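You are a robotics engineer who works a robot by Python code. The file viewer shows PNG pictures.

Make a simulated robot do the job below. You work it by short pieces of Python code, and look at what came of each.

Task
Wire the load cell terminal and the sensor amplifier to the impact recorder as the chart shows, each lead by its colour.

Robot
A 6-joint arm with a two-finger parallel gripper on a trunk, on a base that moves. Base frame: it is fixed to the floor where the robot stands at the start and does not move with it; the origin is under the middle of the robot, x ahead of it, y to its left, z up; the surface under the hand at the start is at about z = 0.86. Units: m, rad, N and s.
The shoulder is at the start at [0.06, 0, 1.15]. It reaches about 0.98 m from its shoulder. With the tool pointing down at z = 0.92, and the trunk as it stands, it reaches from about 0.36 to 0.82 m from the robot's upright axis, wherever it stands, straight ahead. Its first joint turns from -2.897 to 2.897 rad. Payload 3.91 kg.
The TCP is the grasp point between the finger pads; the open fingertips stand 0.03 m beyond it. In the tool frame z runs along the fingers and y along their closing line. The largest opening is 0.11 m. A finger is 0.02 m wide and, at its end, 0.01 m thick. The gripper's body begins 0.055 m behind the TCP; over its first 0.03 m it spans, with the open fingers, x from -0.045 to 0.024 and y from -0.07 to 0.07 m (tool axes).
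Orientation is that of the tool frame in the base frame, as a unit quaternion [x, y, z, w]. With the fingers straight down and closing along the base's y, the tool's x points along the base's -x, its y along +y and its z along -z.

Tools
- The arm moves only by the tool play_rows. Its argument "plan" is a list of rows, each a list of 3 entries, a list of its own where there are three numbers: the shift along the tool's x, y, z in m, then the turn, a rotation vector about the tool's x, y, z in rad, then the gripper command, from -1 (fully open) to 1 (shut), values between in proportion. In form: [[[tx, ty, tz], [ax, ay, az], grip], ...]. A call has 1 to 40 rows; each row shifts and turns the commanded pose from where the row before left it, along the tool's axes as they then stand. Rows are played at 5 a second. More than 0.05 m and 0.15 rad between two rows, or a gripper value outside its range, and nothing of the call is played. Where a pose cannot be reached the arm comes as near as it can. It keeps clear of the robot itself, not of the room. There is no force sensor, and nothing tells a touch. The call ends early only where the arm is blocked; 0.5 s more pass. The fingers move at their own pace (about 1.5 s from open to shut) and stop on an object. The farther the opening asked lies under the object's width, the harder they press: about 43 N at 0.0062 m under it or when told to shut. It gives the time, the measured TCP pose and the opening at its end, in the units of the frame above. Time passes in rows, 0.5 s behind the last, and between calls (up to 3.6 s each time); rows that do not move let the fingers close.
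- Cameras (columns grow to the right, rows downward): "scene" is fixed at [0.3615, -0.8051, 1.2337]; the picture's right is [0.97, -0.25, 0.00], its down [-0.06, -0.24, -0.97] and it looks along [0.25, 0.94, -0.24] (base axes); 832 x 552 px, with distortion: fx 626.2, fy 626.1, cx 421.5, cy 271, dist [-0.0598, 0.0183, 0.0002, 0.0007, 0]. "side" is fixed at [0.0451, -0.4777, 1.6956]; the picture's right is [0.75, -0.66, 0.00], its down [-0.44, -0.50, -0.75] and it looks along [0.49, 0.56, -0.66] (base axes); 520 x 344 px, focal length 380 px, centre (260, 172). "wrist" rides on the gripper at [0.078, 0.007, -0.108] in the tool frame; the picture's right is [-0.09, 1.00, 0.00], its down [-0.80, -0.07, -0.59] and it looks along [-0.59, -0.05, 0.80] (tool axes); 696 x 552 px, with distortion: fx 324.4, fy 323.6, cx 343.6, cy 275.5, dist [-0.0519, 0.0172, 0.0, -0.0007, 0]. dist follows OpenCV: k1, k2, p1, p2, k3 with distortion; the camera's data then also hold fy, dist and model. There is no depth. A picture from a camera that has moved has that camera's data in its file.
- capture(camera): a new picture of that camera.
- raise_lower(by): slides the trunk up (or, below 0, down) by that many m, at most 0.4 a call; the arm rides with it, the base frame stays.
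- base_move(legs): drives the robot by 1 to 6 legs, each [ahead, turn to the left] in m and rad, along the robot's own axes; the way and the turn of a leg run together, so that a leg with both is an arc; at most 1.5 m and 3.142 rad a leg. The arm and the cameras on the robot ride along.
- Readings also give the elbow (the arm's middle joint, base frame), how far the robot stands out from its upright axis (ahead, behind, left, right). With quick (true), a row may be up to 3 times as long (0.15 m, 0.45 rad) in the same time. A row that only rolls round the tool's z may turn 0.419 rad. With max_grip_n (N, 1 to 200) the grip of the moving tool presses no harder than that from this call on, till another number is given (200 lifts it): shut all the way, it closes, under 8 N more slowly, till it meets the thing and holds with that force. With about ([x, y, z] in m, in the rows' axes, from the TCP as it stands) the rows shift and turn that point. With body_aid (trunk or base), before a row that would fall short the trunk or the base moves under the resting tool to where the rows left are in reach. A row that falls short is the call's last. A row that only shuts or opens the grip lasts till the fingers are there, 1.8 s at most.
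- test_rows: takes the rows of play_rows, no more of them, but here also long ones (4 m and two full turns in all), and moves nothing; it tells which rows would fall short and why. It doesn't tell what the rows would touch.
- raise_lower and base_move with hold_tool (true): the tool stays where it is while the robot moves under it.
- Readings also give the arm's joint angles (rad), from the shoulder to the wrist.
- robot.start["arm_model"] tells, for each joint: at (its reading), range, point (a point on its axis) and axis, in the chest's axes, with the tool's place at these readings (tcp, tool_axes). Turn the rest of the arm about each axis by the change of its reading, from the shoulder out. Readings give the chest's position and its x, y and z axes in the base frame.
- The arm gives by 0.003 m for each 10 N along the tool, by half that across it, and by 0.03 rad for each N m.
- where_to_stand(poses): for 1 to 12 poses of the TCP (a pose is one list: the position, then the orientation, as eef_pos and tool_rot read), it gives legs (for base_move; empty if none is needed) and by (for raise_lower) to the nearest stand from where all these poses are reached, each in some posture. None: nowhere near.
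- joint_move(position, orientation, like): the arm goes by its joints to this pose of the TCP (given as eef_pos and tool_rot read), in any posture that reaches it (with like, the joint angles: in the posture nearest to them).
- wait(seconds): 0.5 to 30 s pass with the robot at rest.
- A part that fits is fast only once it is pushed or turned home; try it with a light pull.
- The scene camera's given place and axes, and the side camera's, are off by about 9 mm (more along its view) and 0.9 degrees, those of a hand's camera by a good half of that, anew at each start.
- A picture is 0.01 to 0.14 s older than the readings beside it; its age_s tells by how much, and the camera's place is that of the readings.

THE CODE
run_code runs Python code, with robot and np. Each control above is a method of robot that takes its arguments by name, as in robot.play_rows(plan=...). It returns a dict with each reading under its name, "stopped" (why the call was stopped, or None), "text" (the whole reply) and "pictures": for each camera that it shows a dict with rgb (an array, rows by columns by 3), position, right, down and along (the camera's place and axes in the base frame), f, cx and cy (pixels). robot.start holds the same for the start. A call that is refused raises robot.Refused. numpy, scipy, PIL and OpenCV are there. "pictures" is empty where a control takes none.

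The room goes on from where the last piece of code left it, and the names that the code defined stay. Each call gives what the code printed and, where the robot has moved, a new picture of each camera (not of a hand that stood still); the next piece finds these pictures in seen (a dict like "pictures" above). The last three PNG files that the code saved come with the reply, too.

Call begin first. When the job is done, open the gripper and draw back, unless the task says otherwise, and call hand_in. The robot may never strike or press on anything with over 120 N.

Request:
begin()

```text
The code runs in /workdir/runs/start0.
time: 0.0
eef_pos: [0.3171, 0.2887, 1.2743]
tool_rot: [0.0, 1.0, -0.001, -0.001]
gripper_width: 0.1099
joint angles: [-0.841, -0.038, 0.0, 1.908, 0.0, 1.272, 0.841]
elbow: [0.0739, 0.0165, 1.5489]
trunk travel left (down, up): [-0.575, 0.035]
robot x, y, heading: [-0.0002, 0.0002, -0.003]
stands out: [0.373, 0.26, 0.359, 0.263]
chest position: [-0.0003, 0.0008, 1.1502]
chest axes: [[1.0, 0.0, 0.0], [0.0, 1.0, 0.0], [0.0, 0.0, 1.0]]
at 0 s; pictures: scene, wrist, side
```

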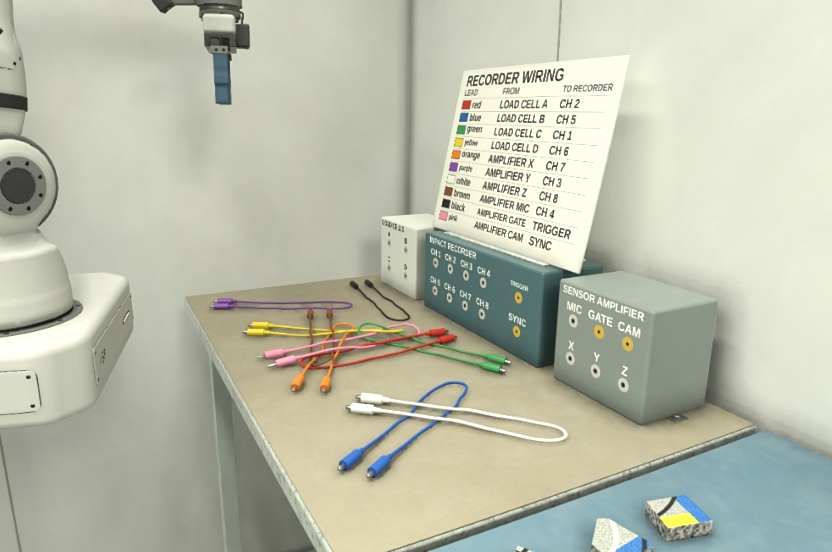

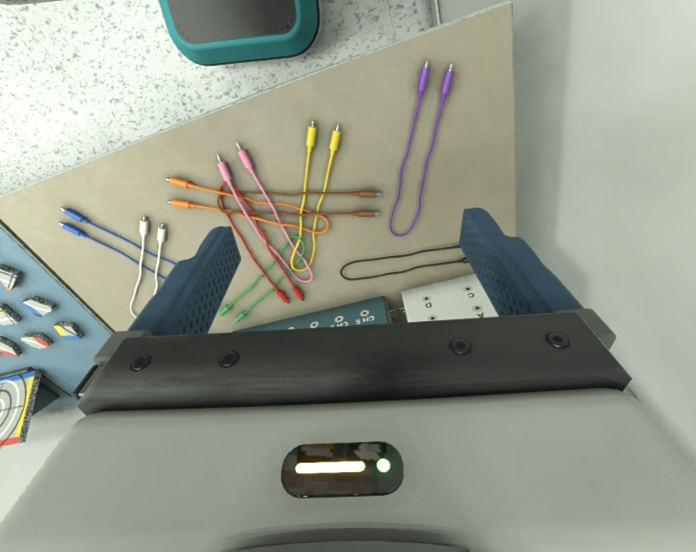

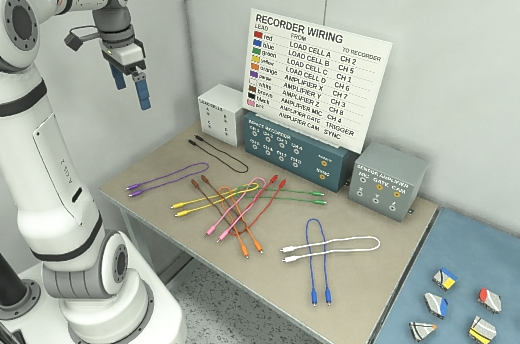

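```python
import numpy as np, cv2, time
from PIL import Image
s=robot.start
for k,v in s.items():
    if k!='pictures': print(k, v)
for c,p in s['pictures'].items():
    print(c,{k:v for k,v in p.items() if k!='rgb'}, p['rgb'].shape)
def crop(p,box,sc,name):
    im=p['rgb'] if isinstance(p,dict) else p
    x0,y0,x1,y1=box
    c=cv2.resize(im[y0:y1,x0:x1],None,fx=sc,fy=sc,interpolation=cv2.INTER_CUBIC)
    Image.fromarray(c).save(name)
crop(s['pictures']['scene'],(420,40,650,280),4,'a.png')
crop(s['pictures']['scene'],(370,200,730,430),4,'b.png')
crop(s['pictures']['wrist'],(40,40,500,340),3,'c.png')
```

```text
stopped None
text time: 0.0
eef_pos: [0.3171, 0.2887, 1.2743]
tool_rot: [0.0, 1.0, -0.001, -0.001]
gripper_width: 0.1099
joint angles: [-0.841, -0.038, 0.0, 1.908, 0.0, 1.272, 0.841]
elbow: [0.0739, 0.0165, 1.5489]
trunk travel left (down, up): [-0.575, 0.035]
robot x, y, heading: [-0.0002, 0.0002, -0.003]
stands out: [0.373, 0.26, 0.359, 0.263]
chest position: [-0.0003, 0.0008, 1.1502]
chest axes: [[1.0, 0.0, 0.0], [0.0, 1.0, 0.0], [0.0, 0.0, 1.0]]
time 0.0
eef_pos [0.3171, 0.2887, 1.2743]
tool_rot [0.0, 1.0, -0.001, -0.001]
gripper_width 0.1099
joint angles [-0.841, -0.038, 0.0, 1.908, 0.0, 1.272, 0.841]
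elbow [0.0739, 0.0165, 1.5489]
trunk travel left (down, up) [-0.575, 0.035]
robot x, y, heading [-0.0002, 0.0002, -0.003]
stands out [0.373, 0.26, 0.359, 0.263]
chest position [-0.0003, 0.0008, 1.1502]
chest axes [[1.0, 0.0, 0.0], [0.0, 1.0, 0.0], [0.0, 0.0, 1.0]]
arm_model {'at': [-0.8416, -0.0391, 0.0, 1.90817, 0.0, 1.27252, 0.8416], 'range': [[-2.86234, 2.86234], [-1.46608, 2.05949], [0.0, 0.0], [0.03491, 2.56563], [-2.86234, 2.86234], [-2.00713, 2.00713], [-3.00197, 3.00197]], 'point': [[0.06, 0.0, -0.1598], [0.06, -0.0001, 0.0002], [0.0568, -0.0036, 0.1201], [0.0747, 0.0164, 0.4013], [0.1575, 0.1091, 0.4027], [0.3178, 0.2884, 0.3288], [0.3177, 0.2884, 0.2588]], 'axis': [[0.0, 0.0, -1.0], [-0.7457, 0.6663, 0.0], [0.0, 0.0, 0.0], [-0.7457, 0.6663, 0.0], [0.6369, 0.7128, -0.2938], [-0.7457, 0.6663, 0.0001], [0.0, 0.0001, -1.0]], 'slides': [False, False, False, False, False, False, False], 'tcp': [0.3177, 0.2884, 0.1238], 'tool_axes': [[-1.0, 0.0001, 0.0], [0.0001, 1.0, 0.0001], [0.0, 0.0001, -1.0]]}
scene {'position': array([ 0.3615, -0.8051,  1.2337]), 'right': array([ 0.9674, -0.2533,  0.    ]), 'down': array([-0.0616, -0.2352, -0.97  ]), 'along': array([ 0.2457,  0.9384, -0.2431]), 'f': 626.2, 'cx': 421.5, 'cy': 271.0, 'fy': 626.1, 'dist': array([-0.0598,  0.0183,  0.0002,  0.0007,  0.    ]), 'model': 'radial', 'age_s': 0.027} (552, 832, 3)
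wrist {'position': array([0.2405, 0.2948, 1.3808]), 'right': array([0.0873, 0.9962, 0.0012]), 'down': array([ 0.7995, -0.0707,  0.5964]), 'along': array([ 0.5942, -0.0511, -0.8026]), 'f': 324.4, 'cx': 343.6, 'cy': 275.5, 'fy': 323.6, 'dist': array([-0.0519,  0.0172,  0.    , -0.0007,  0.    ]), 'model': 'radial', 'age_s': 0.029} (552, 696, 3)
side {'position': array([ 0.0451, -0.4777,  1.6956]), 'right': array([ 0.7527, -0.6583,  0.    ]), 'down': array([-0.4364, -0.499 , -0.7487]), 'along': array([ 0.4929,  0.5636, -0.6629]), 'f': 380.1, 'cx': 260.0, 'cy': 172.0, 'age_s': 0.038} (344, 520, 3)
at 0 s; pictures: a.png, b.png, c.png
```

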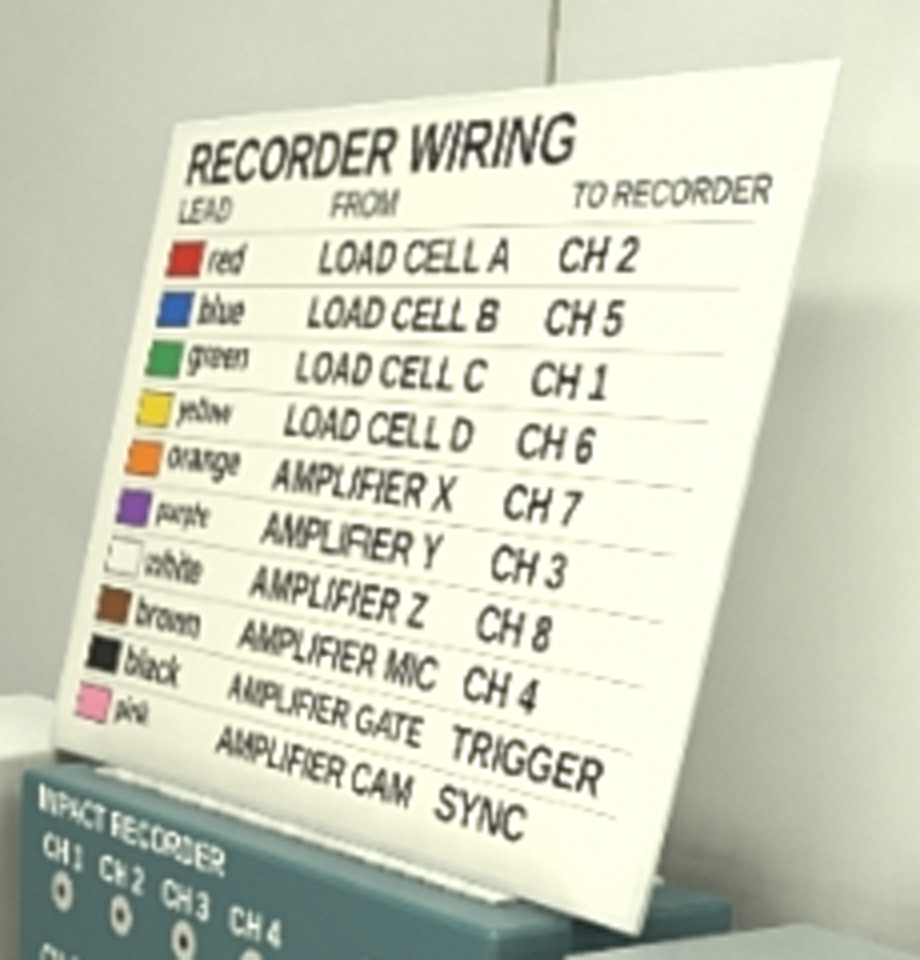

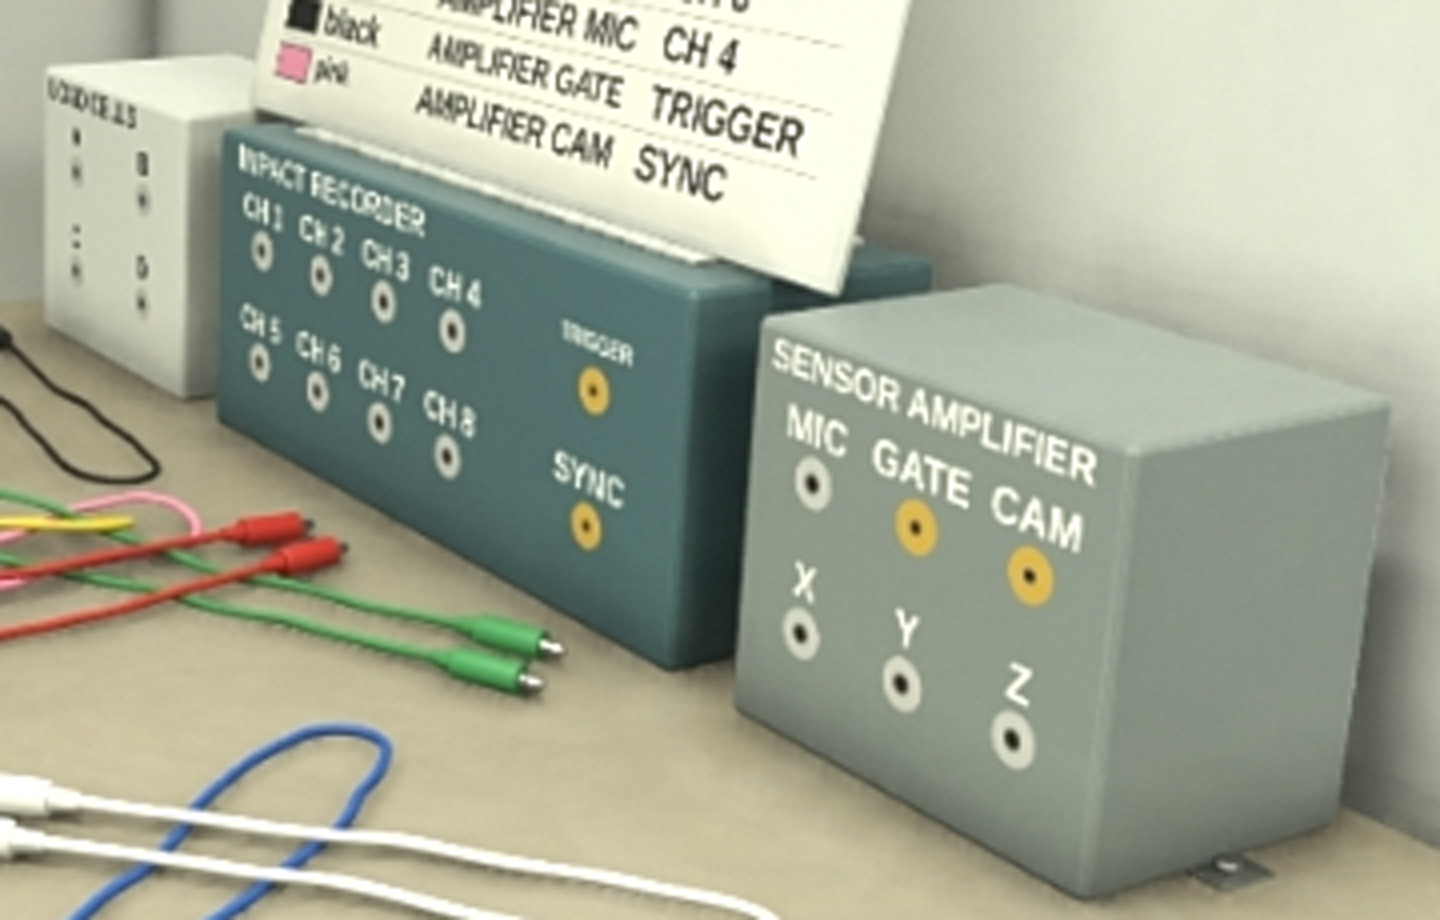

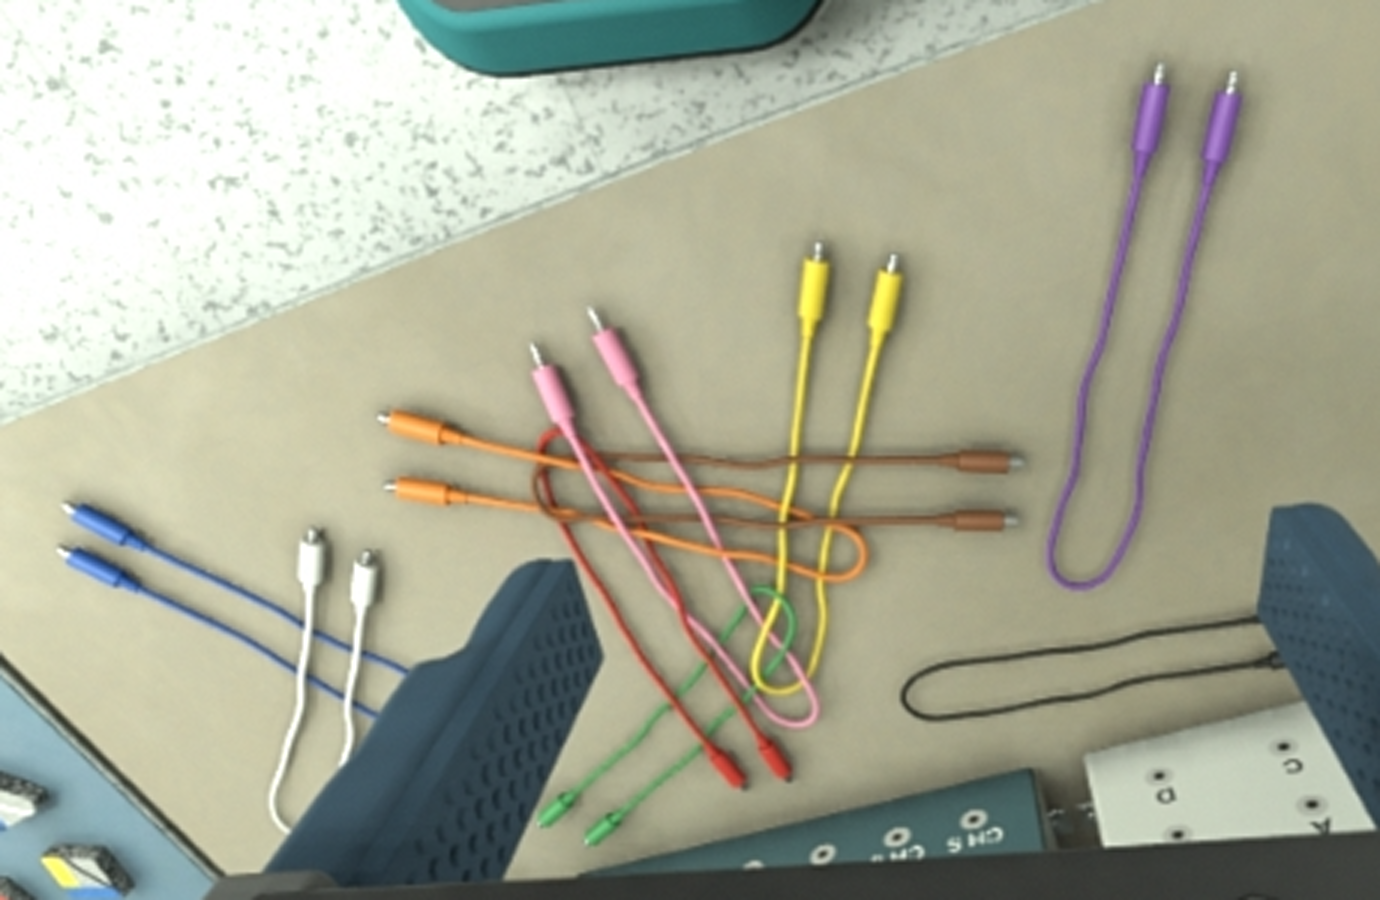

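```python
lib = r'''
import numpy as np, cv2, time, pickle
from PIL import Image
from scipy.spatial.transform import Rotation as Rot
np.set_printoptions(precision=4,suppress=True,linewidth=150)
def KD(p):
    K=np.array([[p['f'],0,p['cx']],[0,p.get('fy',p['f']),p['cy']],[0,0,1.]])
    return K,np.array(p.get('dist',np.zeros(5)),float)
def camR(p): return np.array([p['right'],p['down'],p['along']],float).T
def proj(p,X):
    X=np.atleast_2d(X).astype(float); K,D=KD(p)
    Xc=(X-p['position'])@camR(p)
    uv,_=cv2.projectPoints(Xc,np.zeros(3),np.zeros(3),K,D)
    return uv[:,0,:]
def ray(p,uv):
    K,D=KD(p); uv=np.atleast_2d(uv).astype(float)
    n=cv2.undistortPointsIter(uv[:,None,:],K,D,None,None,(3,50,1e-9))[:,0,:]
    d=np.c_[n,np.ones(len(n))]@camR(p).T
    return d/np.linalg.norm(d,axis=1,keepdims=True)
def onplane(p,uv,P0,n):
    d=ray(p,uv); n=np.array(n,float)
    t=((np.array(P0)-p['position'])@n)/(d@n)
    return p['position']+d*t[:,None]
def onz(p,uv,z): return onplane(p,uv,[0,0,z],[0,0,1])
def tri(obs):
    A=np.zeros((3,3));b=np.zeros(3)
    for p,uv in obs:
        d=ray(p,uv)[0];M=np.eye(3)-np.outer(d,d);A+=M;b+=M@p['position']
    X=np.linalg.solve(A,b)
    return X,[np.round(proj(p,X)[0]-uv,1) for p,uv in obs]
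def crop(p,box,sc,name=None):
    im=p['rgb'] if isinstance(p,dict) else p
    x0,y0,x1,y1=[int(v) for v in box]
    x0=max(x0,0);y0=max(y0,0)
    c=cv2.resize(im[y0:y1,x0:x1],None,fx=sc,fy=sc,interpolation=cv2.INTER_CUBIC)
    if name: Image.fromarray(c).save(name)
    return c
'''
open('lib0.py','w').write(lib); exec(lib)
S0=s['pictures']
crop(S0['side'],(180,70,440,240),5,'a.png')
sc,sd,wr=S0['scene'],S0['side'],S0['wrist']
pts={'A':((389,243),(209,114)),'D':((405.5,275.5),(226,133)),'CH1':((435.3,262.3),(254.5,134)),'CH4':((483,282.5),(297,151.5)),'CH8':((481.6,314),(295,168)),'TRIG':((518,297.4),(325,163)),'SYNC':((516.2,331.3),(323,177)),'MIC':((573,320.8),(364,182)),'Z':((622.8,384.6),(392,210))}
for k,(a,b) in pts.items(): print(k,*tri([(sc,a),(sd,b)]))
print(onz(sc,[(185,297),(757,430),(315,551)],0.86))
print(onz(wr,[(512,2),(0,195),(515,290)],0.86))
```

```text
A [0.6327 0.4692 0.9757] [array([ 3.9, -3.3]), array([-1.9,  2.5])]
D [0.654  0.4074 0.919 ] [array([ 4.2, -3.5]), array([-2. ,  2.6])]
CH1 [0.6802 0.2838 0.9719] [array([ 3.7, -3. ]), array([-1.7,  2.1])]
CH4 [0.7188 0.1311 0.9708] [array([ 4.4, -3.7]), array([-2. ,  2.4])]
CH8 [0.7123 0.1249 0.9161] [array([ 2.6, -2.1]), array([-1.2,  1.3])]
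TRIG [0.7421 0.0395 0.97  ] [array([ 5. , -4.2]), array([-2.3,  2.5])]
SYNC [0.7407 0.038  0.9161] [array([ 5. , -4.1]), array([-2.2,  2.5])]
MIC [ 0.7667 -0.0848  0.969 ] [array([ 4.2, -3.4]), array([-1.9,  1.9])]
Z [ 0.791  -0.1755  0.912 ] [array([ 4.2, -3.3]), array([-1.7,  1.7])]
[[ 0.196   0.5451  0.86  ]
 [ 0.9346 -0.2458  0.86  ]
 [ 0.3894 -0.3258  0.86  ]]
[[ 0.2169  0.5103  0.86  ]
 [ 0.3992 -0.3181  0.86  ]
 [ 0.6958  0.6174  0.86  ]]
at 0 s; pictures: a.png
```

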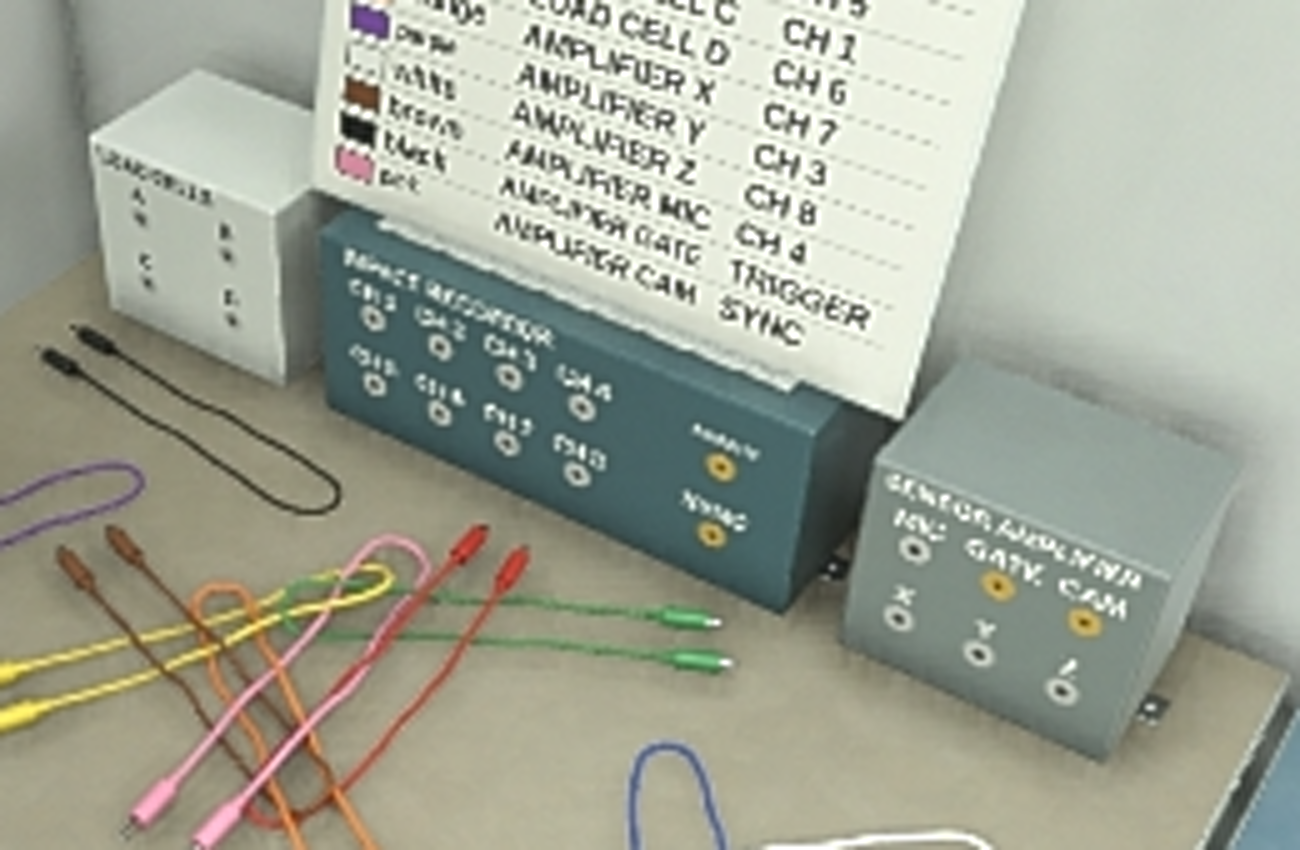

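```python
lib = r'''
PSI=np.radians(13.8)
def TF(u,v,z):
    return np.array([u*np.cos(PSI)-v*np.sin(PSI),u*np.sin(PSI)+v*np.cos(PSI),z])
def FT(P):
    P=np.asarray(P,float); c,s_=np.cos(PSI),np.sin(PSI)
    return np.stack([P[...,0]*c+P[...,1]*s_,-P[...,0]*s_+P[...,1]*c,P[...,2]],-1)
def ori(yaw,tilt,roll=0):
    # yaw in degrees from the box normal, tilt in degrees from straight down
    a=PSI+np.radians(yaw);t=np.radians(tilt)
    f=np.array([np.cos(a),np.sin(a),0]);l=np.array([-np.sin(a),np.cos(a),0]);Z=np.array([0,0,1.])
    z=np.sin(t)*f-np.cos(t)*Z;x=np.cross(l,z)
    R=np.array([x,l,z]).T
    if roll: R=Rot.from_rotvec(f*np.radians(roll)).as_matrix()@R
    return R
class St: pass
def upd(r):
    G.r=r;G.p=np.array(r['eef_pos'],float);G.R=Rot.from_quat(r['tool_rot']).as_matrix();G.w=r['gripper_width'];G.q=np.array(r['joint angles'])
    if r.get('pictures'): G.pics=r['pictures']
def mkrows(p0,R0,wps,grip,step=0.03,astep=0.12):
    rows=[];p=p0.copy();R=R0.copy()
    for (p1,R1) in wps:
        rv=Rot.from_matrix(R.T@R1).as_rotvec()
        n=int(max(1,np.ceil(np.linalg.norm(p1-p)/step),np.ceil(np.linalg.norm(rv)/astep)))
        dp=(p1-p)/n;dR=Rot.from_rotvec(rv/n).as_matrix()
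        for i in range(n):
            rows.append([(R.T@dp).tolist(),(rv/n).tolist(),float(grip)])
            R=R@dR;p=p+dp
    return rows
def wgrip(w): return float(np.clip(1-2*w/0.11,-1,1))
'''
open('lib1.py','w').write(lib); exec(lib)
G=St(); upd(robot.start); G.grip=-1
rows=mkrows(G.p,G.R,[(TF(0.50,0.10,1.12),ori(0,10))],-1)
t=robot.test_rows(plan=rows); print(t['text'])
t0=time.time()
r=robot.play_rows(plan=rows); upd(r); print(r['text'],time.time()-t0, r['pictures'].keys())
print(FT(G.p),Rot.from_matrix(ori(0,10).T@G.R).as_rotvec())
```

```text
every row is in reach
time: 2.1
eef_pos: [0.463, 0.2178, 1.1191]
tool_rot: [-0.12, 0.989, 0.012, 0.087]
gripper_width: 0.1099
joint angles: [-0.515, 0.204, 0.0, 2.08, -0.072, 0.688, 0.326]
elbow: [0.1628, 0.0578, 1.5329]
joints allow a turn about the tool's z of: [2.618, -3.316]
trunk travel left (down, up): [-0.575, 0.035]
robot x, y, heading: [-0.0002, 0.0002, -0.003]
stands out: [0.499, 0.26, 0.288, 0.263]
chest position: [-0.0005, 0.0007, 1.1503]
chest axes: [[1.0, 0.0, 0.0002], [0.0, 1.0, 0.0001], [-0.0002, -0.0001, 1.0]] 1.0089609622955322 dict_keys([])
[0.5016 0.1011 1.1191] [-0.003  -0.0013 -0.0004]
at 2 s; pictures: scene, wrist, side
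```

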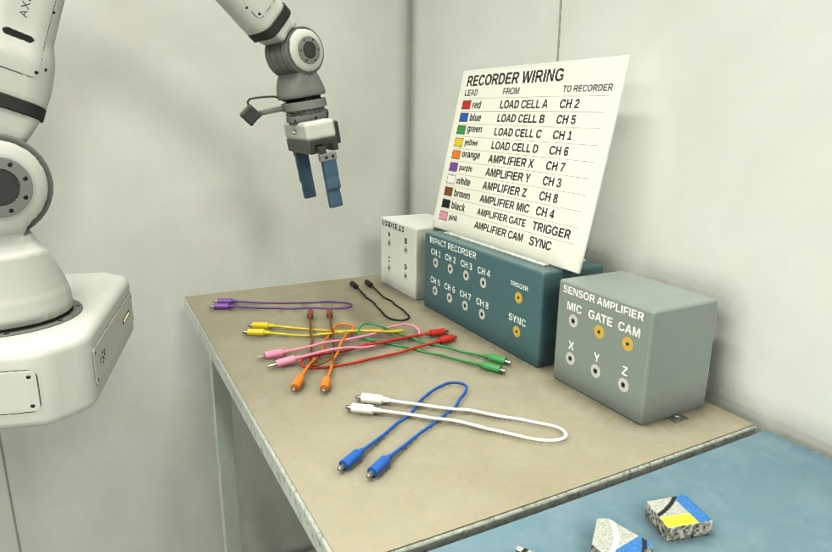

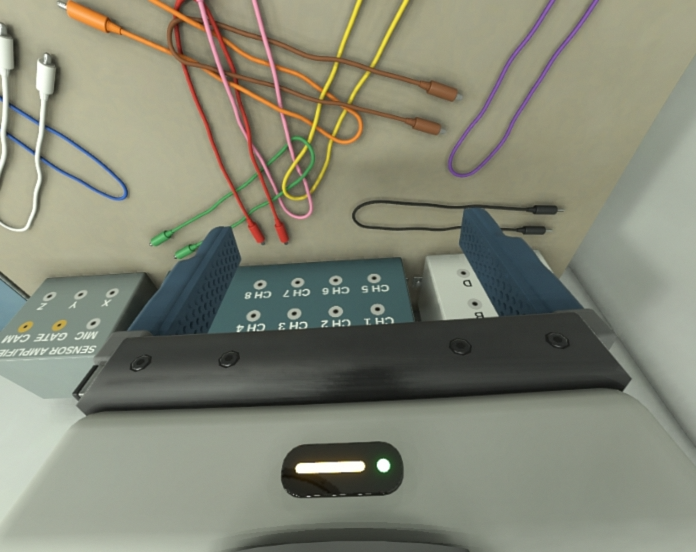

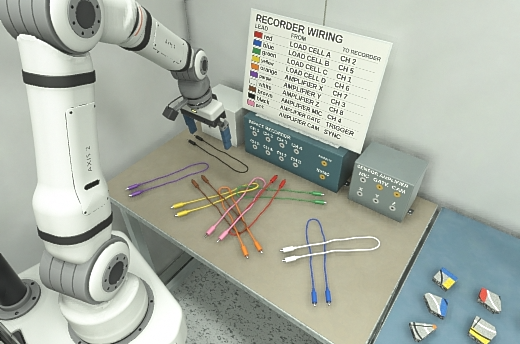

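```python
lib = r'''
def play(rows,**kw):
    r=None
    for i in range(0,len(rows),40):
        ch=rows[i:i+40]
        r=robot.play_rows(plan=ch,**kw); upd(r)
        for t,a,g in ch:
            G.cp=G.cp+G.cR@np.array(t);G.cR=G.cR@Rot.from_rotvec(a).as_matrix();G.grip=g
        if r['stopped']:
            print('STOPPED',r['stopped']); G.cp=G.p.copy();G.cR=G.R.copy(); raise RuntimeError(r['text'])
    return r
def go(*wps,grip=None,step=0.03,astep=0.12,test=True,**kw):
    if grip is None: grip=G.grip
    rows=mkrows(G.cp,G.cR,wps,grip,step,astep)
    if test:
        tr=rows if len(rows)<=40 else mkrows(G.cp,G.cR,wps,grip,0.2,0.5)
        t=robot.test_rows(plan=tr)['text']
        if not t.startswith('every row is in reach'): raise RuntimeError(t)
    return play(rows,**kw)
def grip(g,**kw): return play([[[0,0,0],[0,0,0],float(g)]],**kw)
def err(): return np.round(FT(G.p-G.cp)*1000,1),np.round(Rot.from_matrix(G.cR.T@G.R).as_rotvec()*1000,1)
def cap(c='wrist'):
    r=robot.capture(camera=c); p=dict(r['pictures'][c])
    if 'eef_pos' in r: upd(r)
    p['tp']=G.p.copy();p['tR']=G.R.copy();p['cp']=G.cp.copy();p['cR']=G.cR.copy();p['q']=G.q.copy();p['w']=G.w
    return p
def tile(ims,name,cols=2):
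    h=max(i.shape[0] for i in ims);w=max(i.shape[1] for i in ims);n=len(ims);rows=(n+cols-1)//cols
    o=np.zeros((rows*h,cols*w,3),np.uint8)
    for k,i in enumerate(ims): o[k//cols*h:k//cols*h+i.shape[0],k%cols*w:k%cols*w+i.shape[1]]=i
    Image.fromarray(o).save(name)
'''
open('lib2.py','w').write(lib); exec(lib)
G.cp=TF(0.50,0.10,1.12);G.cR=ori(0,10)
CAL=[]
poses=[(0.60,0.27,0.99,0,30,0),(0.62,0.20,1.0,10,35,0),(0.60,0.10,0.99,0,30,0),(0.62,0.02,1.0,0,35,0),(0.60,-0.1,0.99,0,30,0),(0.62,-0.22,1.0,0,35,0),(0.60,-0.31,0.99,0,30,0)]
for u,v,z,y,t,ro in poses:
    go((TF(u,v,z),ori(y,t,ro))); robot.wait(seconds=0.5)
    p=cap();CAL.append(p); print(err(),G.q)
tile([p['rgb'][:340] for p in CAL[:6]],'a.png')
print(robot.capture(camera='wrist').keys())
```

```text
(array([ 3.6,  0.6, -1.8]), array([-1. , -2.3,  2.4])) [-0.815  0.665  0.     1.843 -1.002  0.328  1.489]
(array([ 0.8,  0.5, -0.5]), array([ 2.2, -3.7,  4.7])) [-0.651  0.599  0.     1.977 -1.827  0.141  2.026]
(array([2.4, 0.6, 0.7]), array([-2.1, -6.4, -3.7])) [-0.496  0.546  0.     2.082 -1.588  0.126  1.806]
(array([-1.5,  0.4,  0.6]), array([-0.7,  1.2, -2.7])) [-0.318  0.531  0.     2.117 -2.787  0.124  2.85 ]
Traceback (most recent call last):
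  File "code4", line 39, in <module>
    go((TF(u,v,z),ori(y,t,ro))); robot.wait(seconds=0.5)
    ~~^^^^^^^^^^^^^^^^^^^^^^^^^
RuntimeError: would fall short: row 1, 2, 3, 4, 5 (row 1: joint 4 at its end (1 is at the shoulder); short by 0.005 m and 0.0 rad; another posture of the arm reaches the last pose; with body_aid the robot looks for a place from which the rows are in reach)
at 10 s; pictures: scene, wrist, side
```

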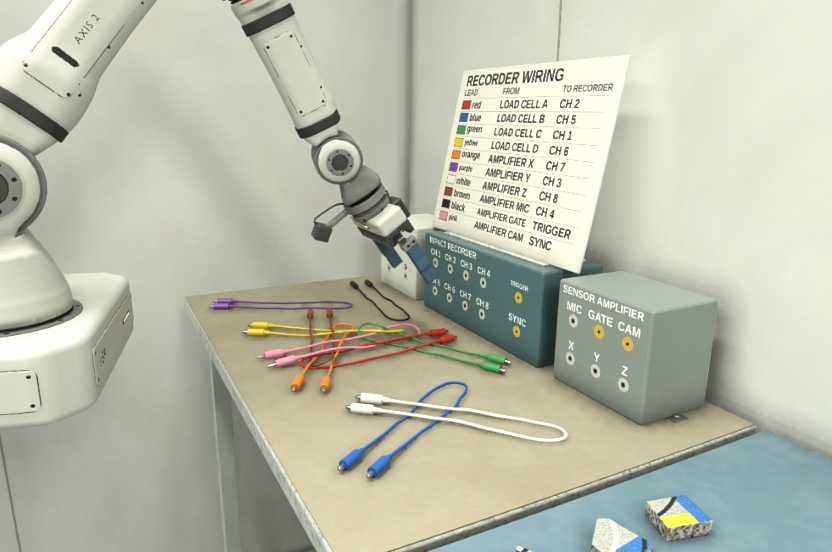

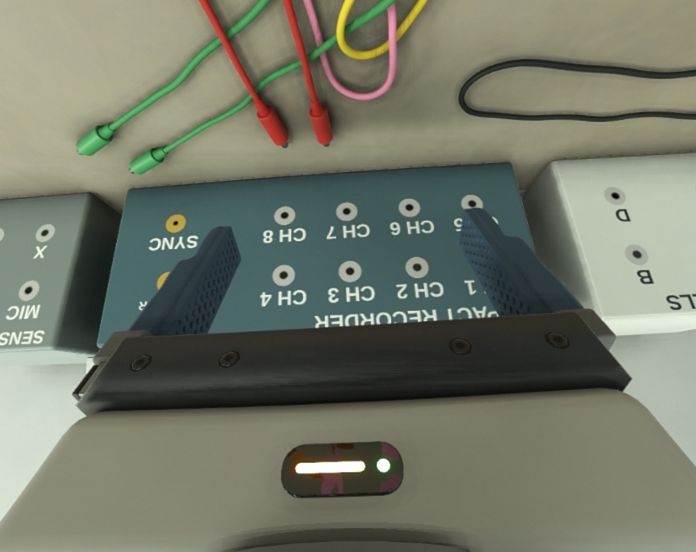

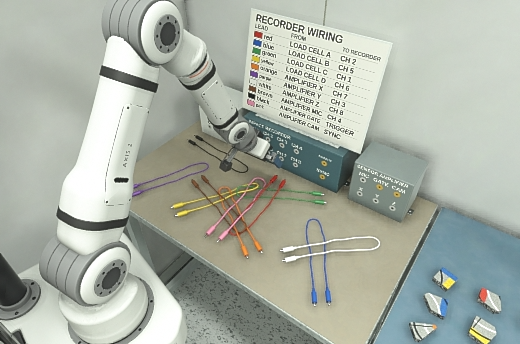

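```python
lib = r'''
AM=robot.start['arm_model']
JI=[0,1,3,4,5,6]
LO=np.array([AM['range'][i][0] for i in JI]);HI=np.array([AM['range'][i][1] for i in JI])
_ax=[np.array(AM['axis'][i])/np.linalg.norm(AM['axis'][i]) for i in JI];_pt=[np.array(AM['point'][i]) for i in JI];_at=np.array([AM['at'][i] for i in JI])
_R0=Rot.from_matrix(np.array(AM['tool_axes']).T).as_matrix();_p0=np.array(AM['tcp'])
def rodr(a,t):
    K=np.array([[0,-a[2],a[1]],[a[2],0,-a[0]],[-a[1],a[0],0]]);return np.eye(3)+np.sin(t)*K+(1-np.cos(t))*K@K
def fk(q,ch):
    R=np.eye(3);t=np.array(ch,float);axs=[];pts=[]
    for a,p,d in zip(_ax,_pt,np.asarray(q)-_at):
        axs.append(R@a);pts.append(R@p+t)
        Ri=rodr(a,d);t=t+R@(p-Ri@p);R=R@Ri
    P=R@_p0+t
    J=np.array([np.r_[np.cross(a,P-p),a] for a,p in zip(axs,pts)]).T
    return P,R@_R0,J,pts
def ik(P,R,q,ch):
    q=np.array(q,float)
    for i in range(60):
        p,r,J,_=fk(q,ch)
        e=np.r_[P-p,Rot.from_matrix(R@r.T).as_rotvec()]
        if np.linalg.norm(e)<1e-5: return q,True
        dq=J.T@np.linalg.solve(J@J.T+1e-5*np.eye(6),e)
        q+=dq*min(1,0.3/np.abs(dq).max())
    return q,False
def simpath(wps,q=None,ch=None,p=None,R=None):
    q=G.q[JI] if q is None else q; ch=G.r['chest position'] if ch is None else ch
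    p=G.cp.copy() if p is None else p.copy();R=G.cR.copy() if R is None else R.copy()
    Q=[]
    for t,a,g in mkrows(p,R,wps,0,0.02,0.08):
        p=p+R@np.array(t);R=R@Rot.from_rotvec(a).as_matrix()
        q,ok=ik(p,R,q,ch);Q.append(q if ok else q*np.nan)
    return np.array(Q)
'''
open('lib3.py','w').write(lib); exec(lib)
for p in CAL:
    P,R,_,_=fk(p['q'][JI],[0,0,1.15]); print(np.round((P-p['tp'])*1000,1),np.round((P-p['cp'])*1000,1))
print(G.r['text'])
for h in (0.95,0.85,0.75):
    print('h',h)
    for u,v,z,y,t in [(0.70,0.30,0.94,0,30),(0.70,0,0.94,0,30),(0.70,-0.36,0.94,0,30),(0.70,-0.36,1.0,0,30),(0.62,0,0.94,0,30),(0.5,0,1.0,0,30),(0.40,0.3,0.89,180,30),(0.40,0.0,0.89,170,30),(0.42,-0.1,0.89,-90,30),(0.42,0.2,0.89,90,30),(0.40,0.0,0.89,0,30)]:
        q,ok=ik(TF(u,v,z),ori(0,0),[0,0.3,1.5,0,1,0],[0,0,h])
        Q=simpath([(TF(u,v,z),ori(y,0)),(TF(u,v,z),ori(y,t))],q,[0,0,h],TF(u,v,z),ori(0,0))
        print((u,v,z,y,t),np.round(Q[-1],2))
```

```text
[-1.2  0.5  0.2] [ 2.2  2.  -1.6]
[ 0.6 -0.3  0.2] [ 1.3  0.3 -0.3]
[-0.6 -0.   1.1] [1.6 1.1 1.8]
[-0.1 -0.4 -0.4] [-1.6 -0.3  0.2]
time: 9.2
eef_pos: [0.5958, 0.1674, 1.0006]
tool_rot: [-0.116, 0.947, 0.036, 0.298]
gripper_width: 0.1099
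joint angles: [-0.318, 0.531, 0.0, 2.117, -2.787, 0.124, 2.85]
elbow: [0.2824, 0.072, 1.4744]
joints allow a turn about the tool's z of: [0.175, -5.934]
trunk travel left (down, up): [-0.575, 0.035]
robot x, y, heading: [-0.0002, 0.0002, -0.003]
stands out: [0.635, 0.26, 0.263, 0.263]
chest position: [-0.0003, 0.001, 1.1502]
chest axes: [[1.0, 0.0, 0.0], [0.0, 1.0, -0.0003], [0.0, 0.0003, 1.0]]
h 0.95
(0.7, 0.3, 0.94, 0, 30) [-0.77  0.66  1.36 -0.4   0.7   0.78]
(0.7, 0, 0.94, 0, 30) [-0.27  0.46  1.7  -0.03  0.46  0.05]
(0.7, -0.36, 0.94, 0, 30) [ 0.33  0.7   1.28  0.41  0.75 -0.81]
(0.7, -0.36, 1.0, 0, 30) [ 0.33  0.66  1.19  0.36  0.87 -0.74]
(0.62, 0, 0.94, 0, 30) [-0.27  0.29  1.97 -0.04  0.36  0.07]
(0.5, 0, 1.0, 0, 30) [-0.28 -0.07  2.23 -0.05  0.46  0.08]
(0.4, 0.3, 0.89, 180, 30) [-0.86  0.53  1.73  0.3   1.33  3.62]
(0.4, 0.0, 0.89, 170, 30) [-0.23  0.33  2.07  0.09  1.26 -3.02]
(0.42, -0.1, 0.89, -90, 30) [-0.29  0.17  2.31 -0.74  0.83  2.17]
(0.42, 0.2, 0.89, 90, 30) [-0.54  0.21  2.26  0.85  0.69 -1.94]
(0.4, 0.0, 0.89, 0, 30) [-0.3  -0.09  2.64 -0.38  0.08  0.43]
h 0.85
(0.7, 0.3, 0.94, 0, 30) [-0.77  0.59  1.2  -0.32  0.92  0.67]
(0.7, 0, 0.94, 0, 30) [-0.27  0.37  1.55 -0.02  0.7   0.04]
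(0.7, -0.36, 0.94, 0, 30) [ 0.33  1.52 -0.72  0.29  1.88 -0.42]
(0.7, -0.36, 1.0, 0, 30) [ 0.33  0.64  0.95  0.31  1.12 -0.64]
(0.62, 0, 0.94, 0, 30) [-0.27  0.18  1.82 -0.03  0.62  0.05]
(0.5, 0, 1.0, 0, 30) [-0.28 -0.16  2.03 -0.03  0.75  0.06]
(0.4, 0.3, 0.89, 180, 30) [-0.86  0.42  1.62  0.29  1.55  3.68]
(0.4, 0.0, 0.89, 170, 30) [-0.23  0.19  1.96  0.08  1.52 -3.  ]
(0.42, -0.1, 0.89, -90, 30) [-0.29  0.    2.18 -0.61  1.07  1.95]
(0.42, 0.2, 0.89, 90, 30) [-0.54  0.04  2.14  0.65  0.91 -1.67]
(0.4, 0.0, 0.89, 0, 30) [-0.3  -0.32  2.48 -0.07  0.46  0.11]
h 0.75
(0.7, 0.3, 0.94, 0, 30) [-0.77  1.29 -0.52 -0.27  1.9   0.38]
(0.7, 0, 0.94, 0, 30) [-0.27  0.34  1.33 -0.02  0.95  0.03]
(0.7, -0.36, 0.94, 0, 30) [ 0.33  1.25 -0.41  0.28  1.84 -0.43]
(0.7, -0.36, 1.0, 0, 30) [ 0.33  0.8   0.39  0.27  1.51 -0.52]
(0.62, 0, 0.94, 0, 30) [-0.27  0.13  1.61 -0.02  0.88  0.04]
(0.5, 0, 1.0, 0, 30) [-0.28 -0.17  1.77 -0.02  1.02  0.05]
(0.4, 0.3, 0.89, 180, 30) [-0.86  0.36  1.44  0.3   1.78  3.76]
(0.4, 0.0, 0.89, 170, 30) [-0.23  0.1   1.78  0.08  1.78 -2.98]
(0.42, -0.1, 0.89, -90, 30) [-0.29 -0.09  2.   -0.54  1.31  1.78]
(0.42, 0.2, 0.89, 90, 30) [-0.54 -0.05  1.95  0.55  1.14 -1.48]
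(0.4, 0.0, 0.89, 0, 30) [-0.3  -0.41  2.26 -0.04  0.77  0.08]
at 10 s; pictures: none, as the robot has not moved
```

```python
for wps in ([(TF(0.55,0.08,1.08),ori(0,28)),(TF(0.50,0.08,1.14),ori(0,0))],[(TF(0.58,0.10,1.04),ori(0,32)),(TF(0.52,0.10,1.12),ori(0,5))]):
    Q=simpath(wps); print(np.round(Q,2))
```

```text
[[-0.34  0.5   2.13 -2.52  0.09  2.6 ]
 [-0.36  0.46  2.14 -2.04  0.07  2.14]
 [-0.38  0.42  2.16 -1.42  0.07  1.54]
 [-0.4   0.38  2.17 -0.98  0.1   1.11]
 [-0.42  0.35  2.18 -0.73  0.14  0.88]
 [-0.45  0.31  2.18 -0.59  0.18  0.76]
 [-0.47  0.27  2.19 -0.5   0.23  0.69]
 [-0.47  0.26  2.16 -0.29  0.33  0.48]
 [-0.47  0.24  2.13 -0.18  0.43  0.38]
 [-0.46  0.24  2.1  -0.12  0.54  0.31]
 [-0.46  0.23  2.06 -0.08  0.65  0.27]
 [-0.46  0.23  2.03 -0.04  0.75  0.24]
 [-0.45  0.23  2.   -0.02  0.85  0.22]
 [-0.45  0.23  1.96 -0.    0.95  0.21]]
[[-0.35  0.51  2.12 -2.52  0.11  2.61]
 [-0.39  0.48  2.14 -2.19  0.1   2.32]
 [-0.43  0.46  2.14 -1.84  0.11  2.  ]
 [-0.47  0.43  2.15 -1.54  0.12  1.73]
 [-0.51  0.41  2.15 -1.3   0.15  1.53]
 [-0.51  0.37  2.13 -0.61  0.21  0.84]
 [-0.5   0.34  2.1  -0.32  0.33  0.55]
 [-0.5   0.32  2.07 -0.19  0.45  0.42]
 [-0.5   0.3   2.04 -0.11  0.57  0.34]
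 [-0.49  0.29  2.   -0.06  0.69  0.3 ]
 [-0.49  0.28  1.97 -0.03  0.81  0.27]]
at 10 s; pictures: none, as the robot has not moved
```

```python
go((TF(0.58,0.10,1.04),ori(0,32)),(TF(0.52,0.10,1.12),ori(0,5)),step=0.015,astep=0.05)
print(err(),G.q)
r=robot.raise_lower(by=-0.27,hold_tool=True);upd(r);print(r['text']);print(err())
```

```text
(array([ 0.2, -0.3, -0.1]), array([-2.8, -5.8,  2.2])) [-0.49   0.276  0.     1.969 -0.026  0.808  0.271]
time: 18.1
eef_pos: [0.483, 0.222, 1.1195]
tool_rot: [-0.118, 0.992, 0.007, 0.046]
gripper_width: 0.1099
joint angles: [-0.49, 0.133, 0.0, 1.395, -0.019, 1.524, 0.253]
elbow: [0.1384, 0.0456, 1.272]
trunk travel left (down, up): [-0.305, 0.305]
robot x, y, heading: [-0.0002, 0.0002, -0.003]
stands out: [0.525, 0.26, 0.292, 0.263]
chest position: [0.0005, 0.0005, 0.8791]
chest axes: [[1.0, 0.0, -0.0001], [0.0, 1.0, 0.0], [0.0001, 0.0, 1.0]]
(array([ 2. ,  0.4, -0.5]), array([-2.7, -5.8,  4.2]))
at 18 s; pictures: scene, wrist, side
```

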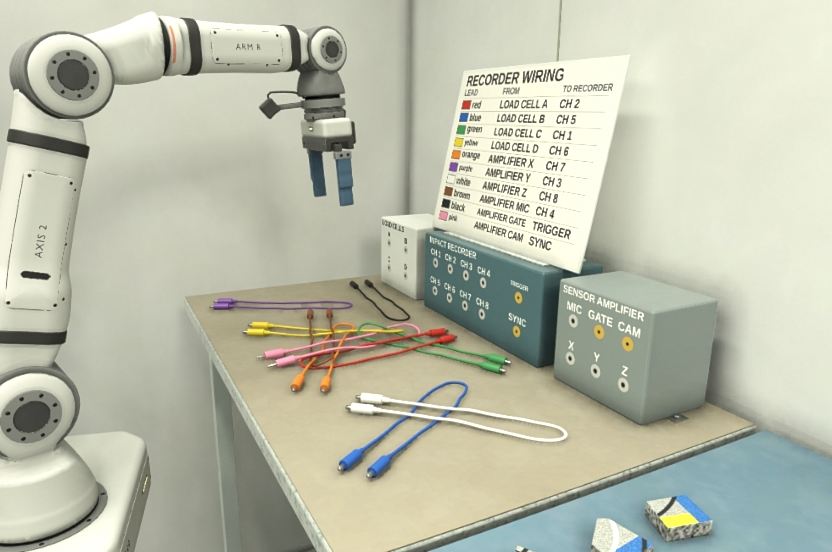

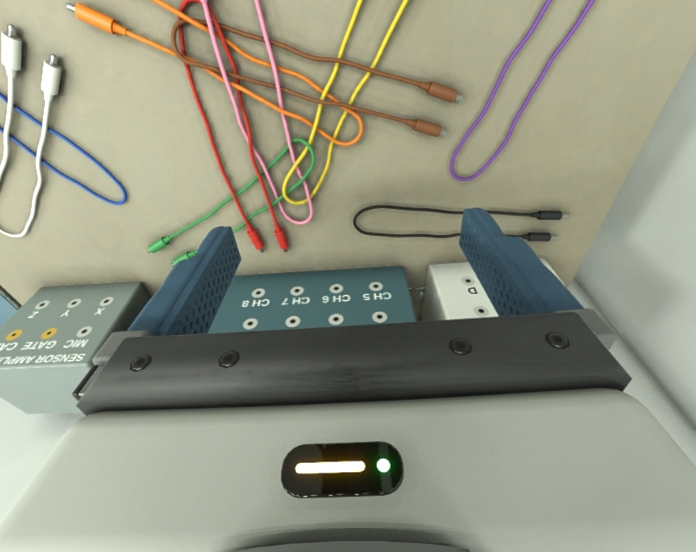

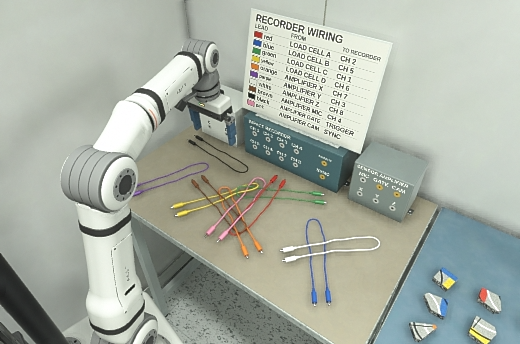

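```python
CAL0=CAL;CAL=[]
poses=[(0.60,0.27,0.99,0,30,0),(0.65,0.28,0.98,0,35,0),(0.62,0.17,1.0,25,35,0),(0.60,0.10,0.97,0,30,0),(0.65,0.08,0.99,0,40,0),(0.62,0.02,1.0,-20,35,15),(0.65,-0.02,0.96,0,35,0),(0.60,-0.1,0.99,0,45,0),(0.65,-0.13,0.99,0,35,-20),(0.62,-0.22,1.0,25,35,0),(0.65,-0.30,0.98,0,35,0),(0.58,-0.31,0.99,0,30,0),(0.58,-0.15,1.02,-30,25,0),(0.52,0.0,1.05,0,25,0),(0.55,0.1,1.02,30,30,-15)]
for u,v,z,y,t,ro in poses:
    go((TF(u,v,z),ori(y,t,ro))); robot.wait(seconds=0.5)
    p=cap();CAL.append(p); print(err(),G.q)
tile([p['rgb'][:340] for p in CAL[:8]],'a.png')
tile([p['rgb'][:340] for p in CAL[8:]],'b.png')
```

```text
(array([ 2.2, -2.4,  0.9]), array([0.8, 4.2, 4.2])) [-0.81   0.318  0.     1.567 -0.365  0.84   0.759]
(array([ 1.2, -1.1,  0. ]), array([2. , 5.7, 0.9])) [-0.792  0.417  0.     1.475 -0.445  0.768  0.801]
(array([ 2.6, -1.1, -1.3]), array([ 0.4, -2.8, -0.9])) [-0.524  0.204  0.     1.733  0.159  0.604 -0.26 ]
(array([ 2.3, -1.5,  0.8]), array([-1.4,  1.6,  2.5])) [-0.49   0.168  0.     1.833 -0.206  0.642  0.384]
(array([ 1.2, -0.7,  1.3]), array([ 0.3,  3.4, -4.5])) [-0.442  0.201  0.     1.787 -0.281  0.483  0.4  ]
(array([ 1.8, -0.6, -2.9]), array([-0.8, -2.7, -2.9])) [-0.318  0.115  0.     1.862 -0.094  0.506  0.574]
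(array([ 1.9, -0.7, -1. ]), array([-1. , -3.5,  1.3])) [-0.229  0.234  0.     1.806  0.017  0.489 -0.024]
(array([0.8, 1.2, 0.2]), array([-1.8,  1.7, -3.6])) [-0.031  0.061  0.     2.     0.459  0.339 -0.59 ]
(array([1.1, 0.5, 0.2]), array([-0.8, -5. ,  0.1])) [-0.12   0.218  0.     1.766 -0.422  0.527  0.066]
(array([-1.8, -2. , -0.8]), array([-0.7, -5.2, -0.6])) [ 0.276  0.311  0.     1.585  0.616  0.958 -1.244]
(array([ 2.3, -0.3, -0.7]), array([-3.3,  0.6,  2.3])) [ 0.302  0.407  0.     1.494  0.452  0.756 -0.798]
(array([ 2.6,  1. , -1.9]), array([ 0.5, -2. , -0. ])) [ 0.37   0.295  0.     1.609  0.398  0.836 -0.822]
(array([-1.1,  2.1, -1.2]), array([ 2.7, -3.9,  0.5])) [-0.044  0.127  0.     1.728 -0.182  0.874  0.417]
(array([-0.1,  0.3, -3. ]), array([ 3.8, -1.8, -2.3])) [-0.283 -0.079  0.     1.878 -0.026  0.904  0.051]
(array([ 0.3,  1.5, -0.7]), array([-4.9, -1.6, -1.2])) [-0.506 -0.01   0.     1.925 -0.141  0.66  -0.244]
at 45 s; pictures: scene, wrist, side, a.png, b.png
```

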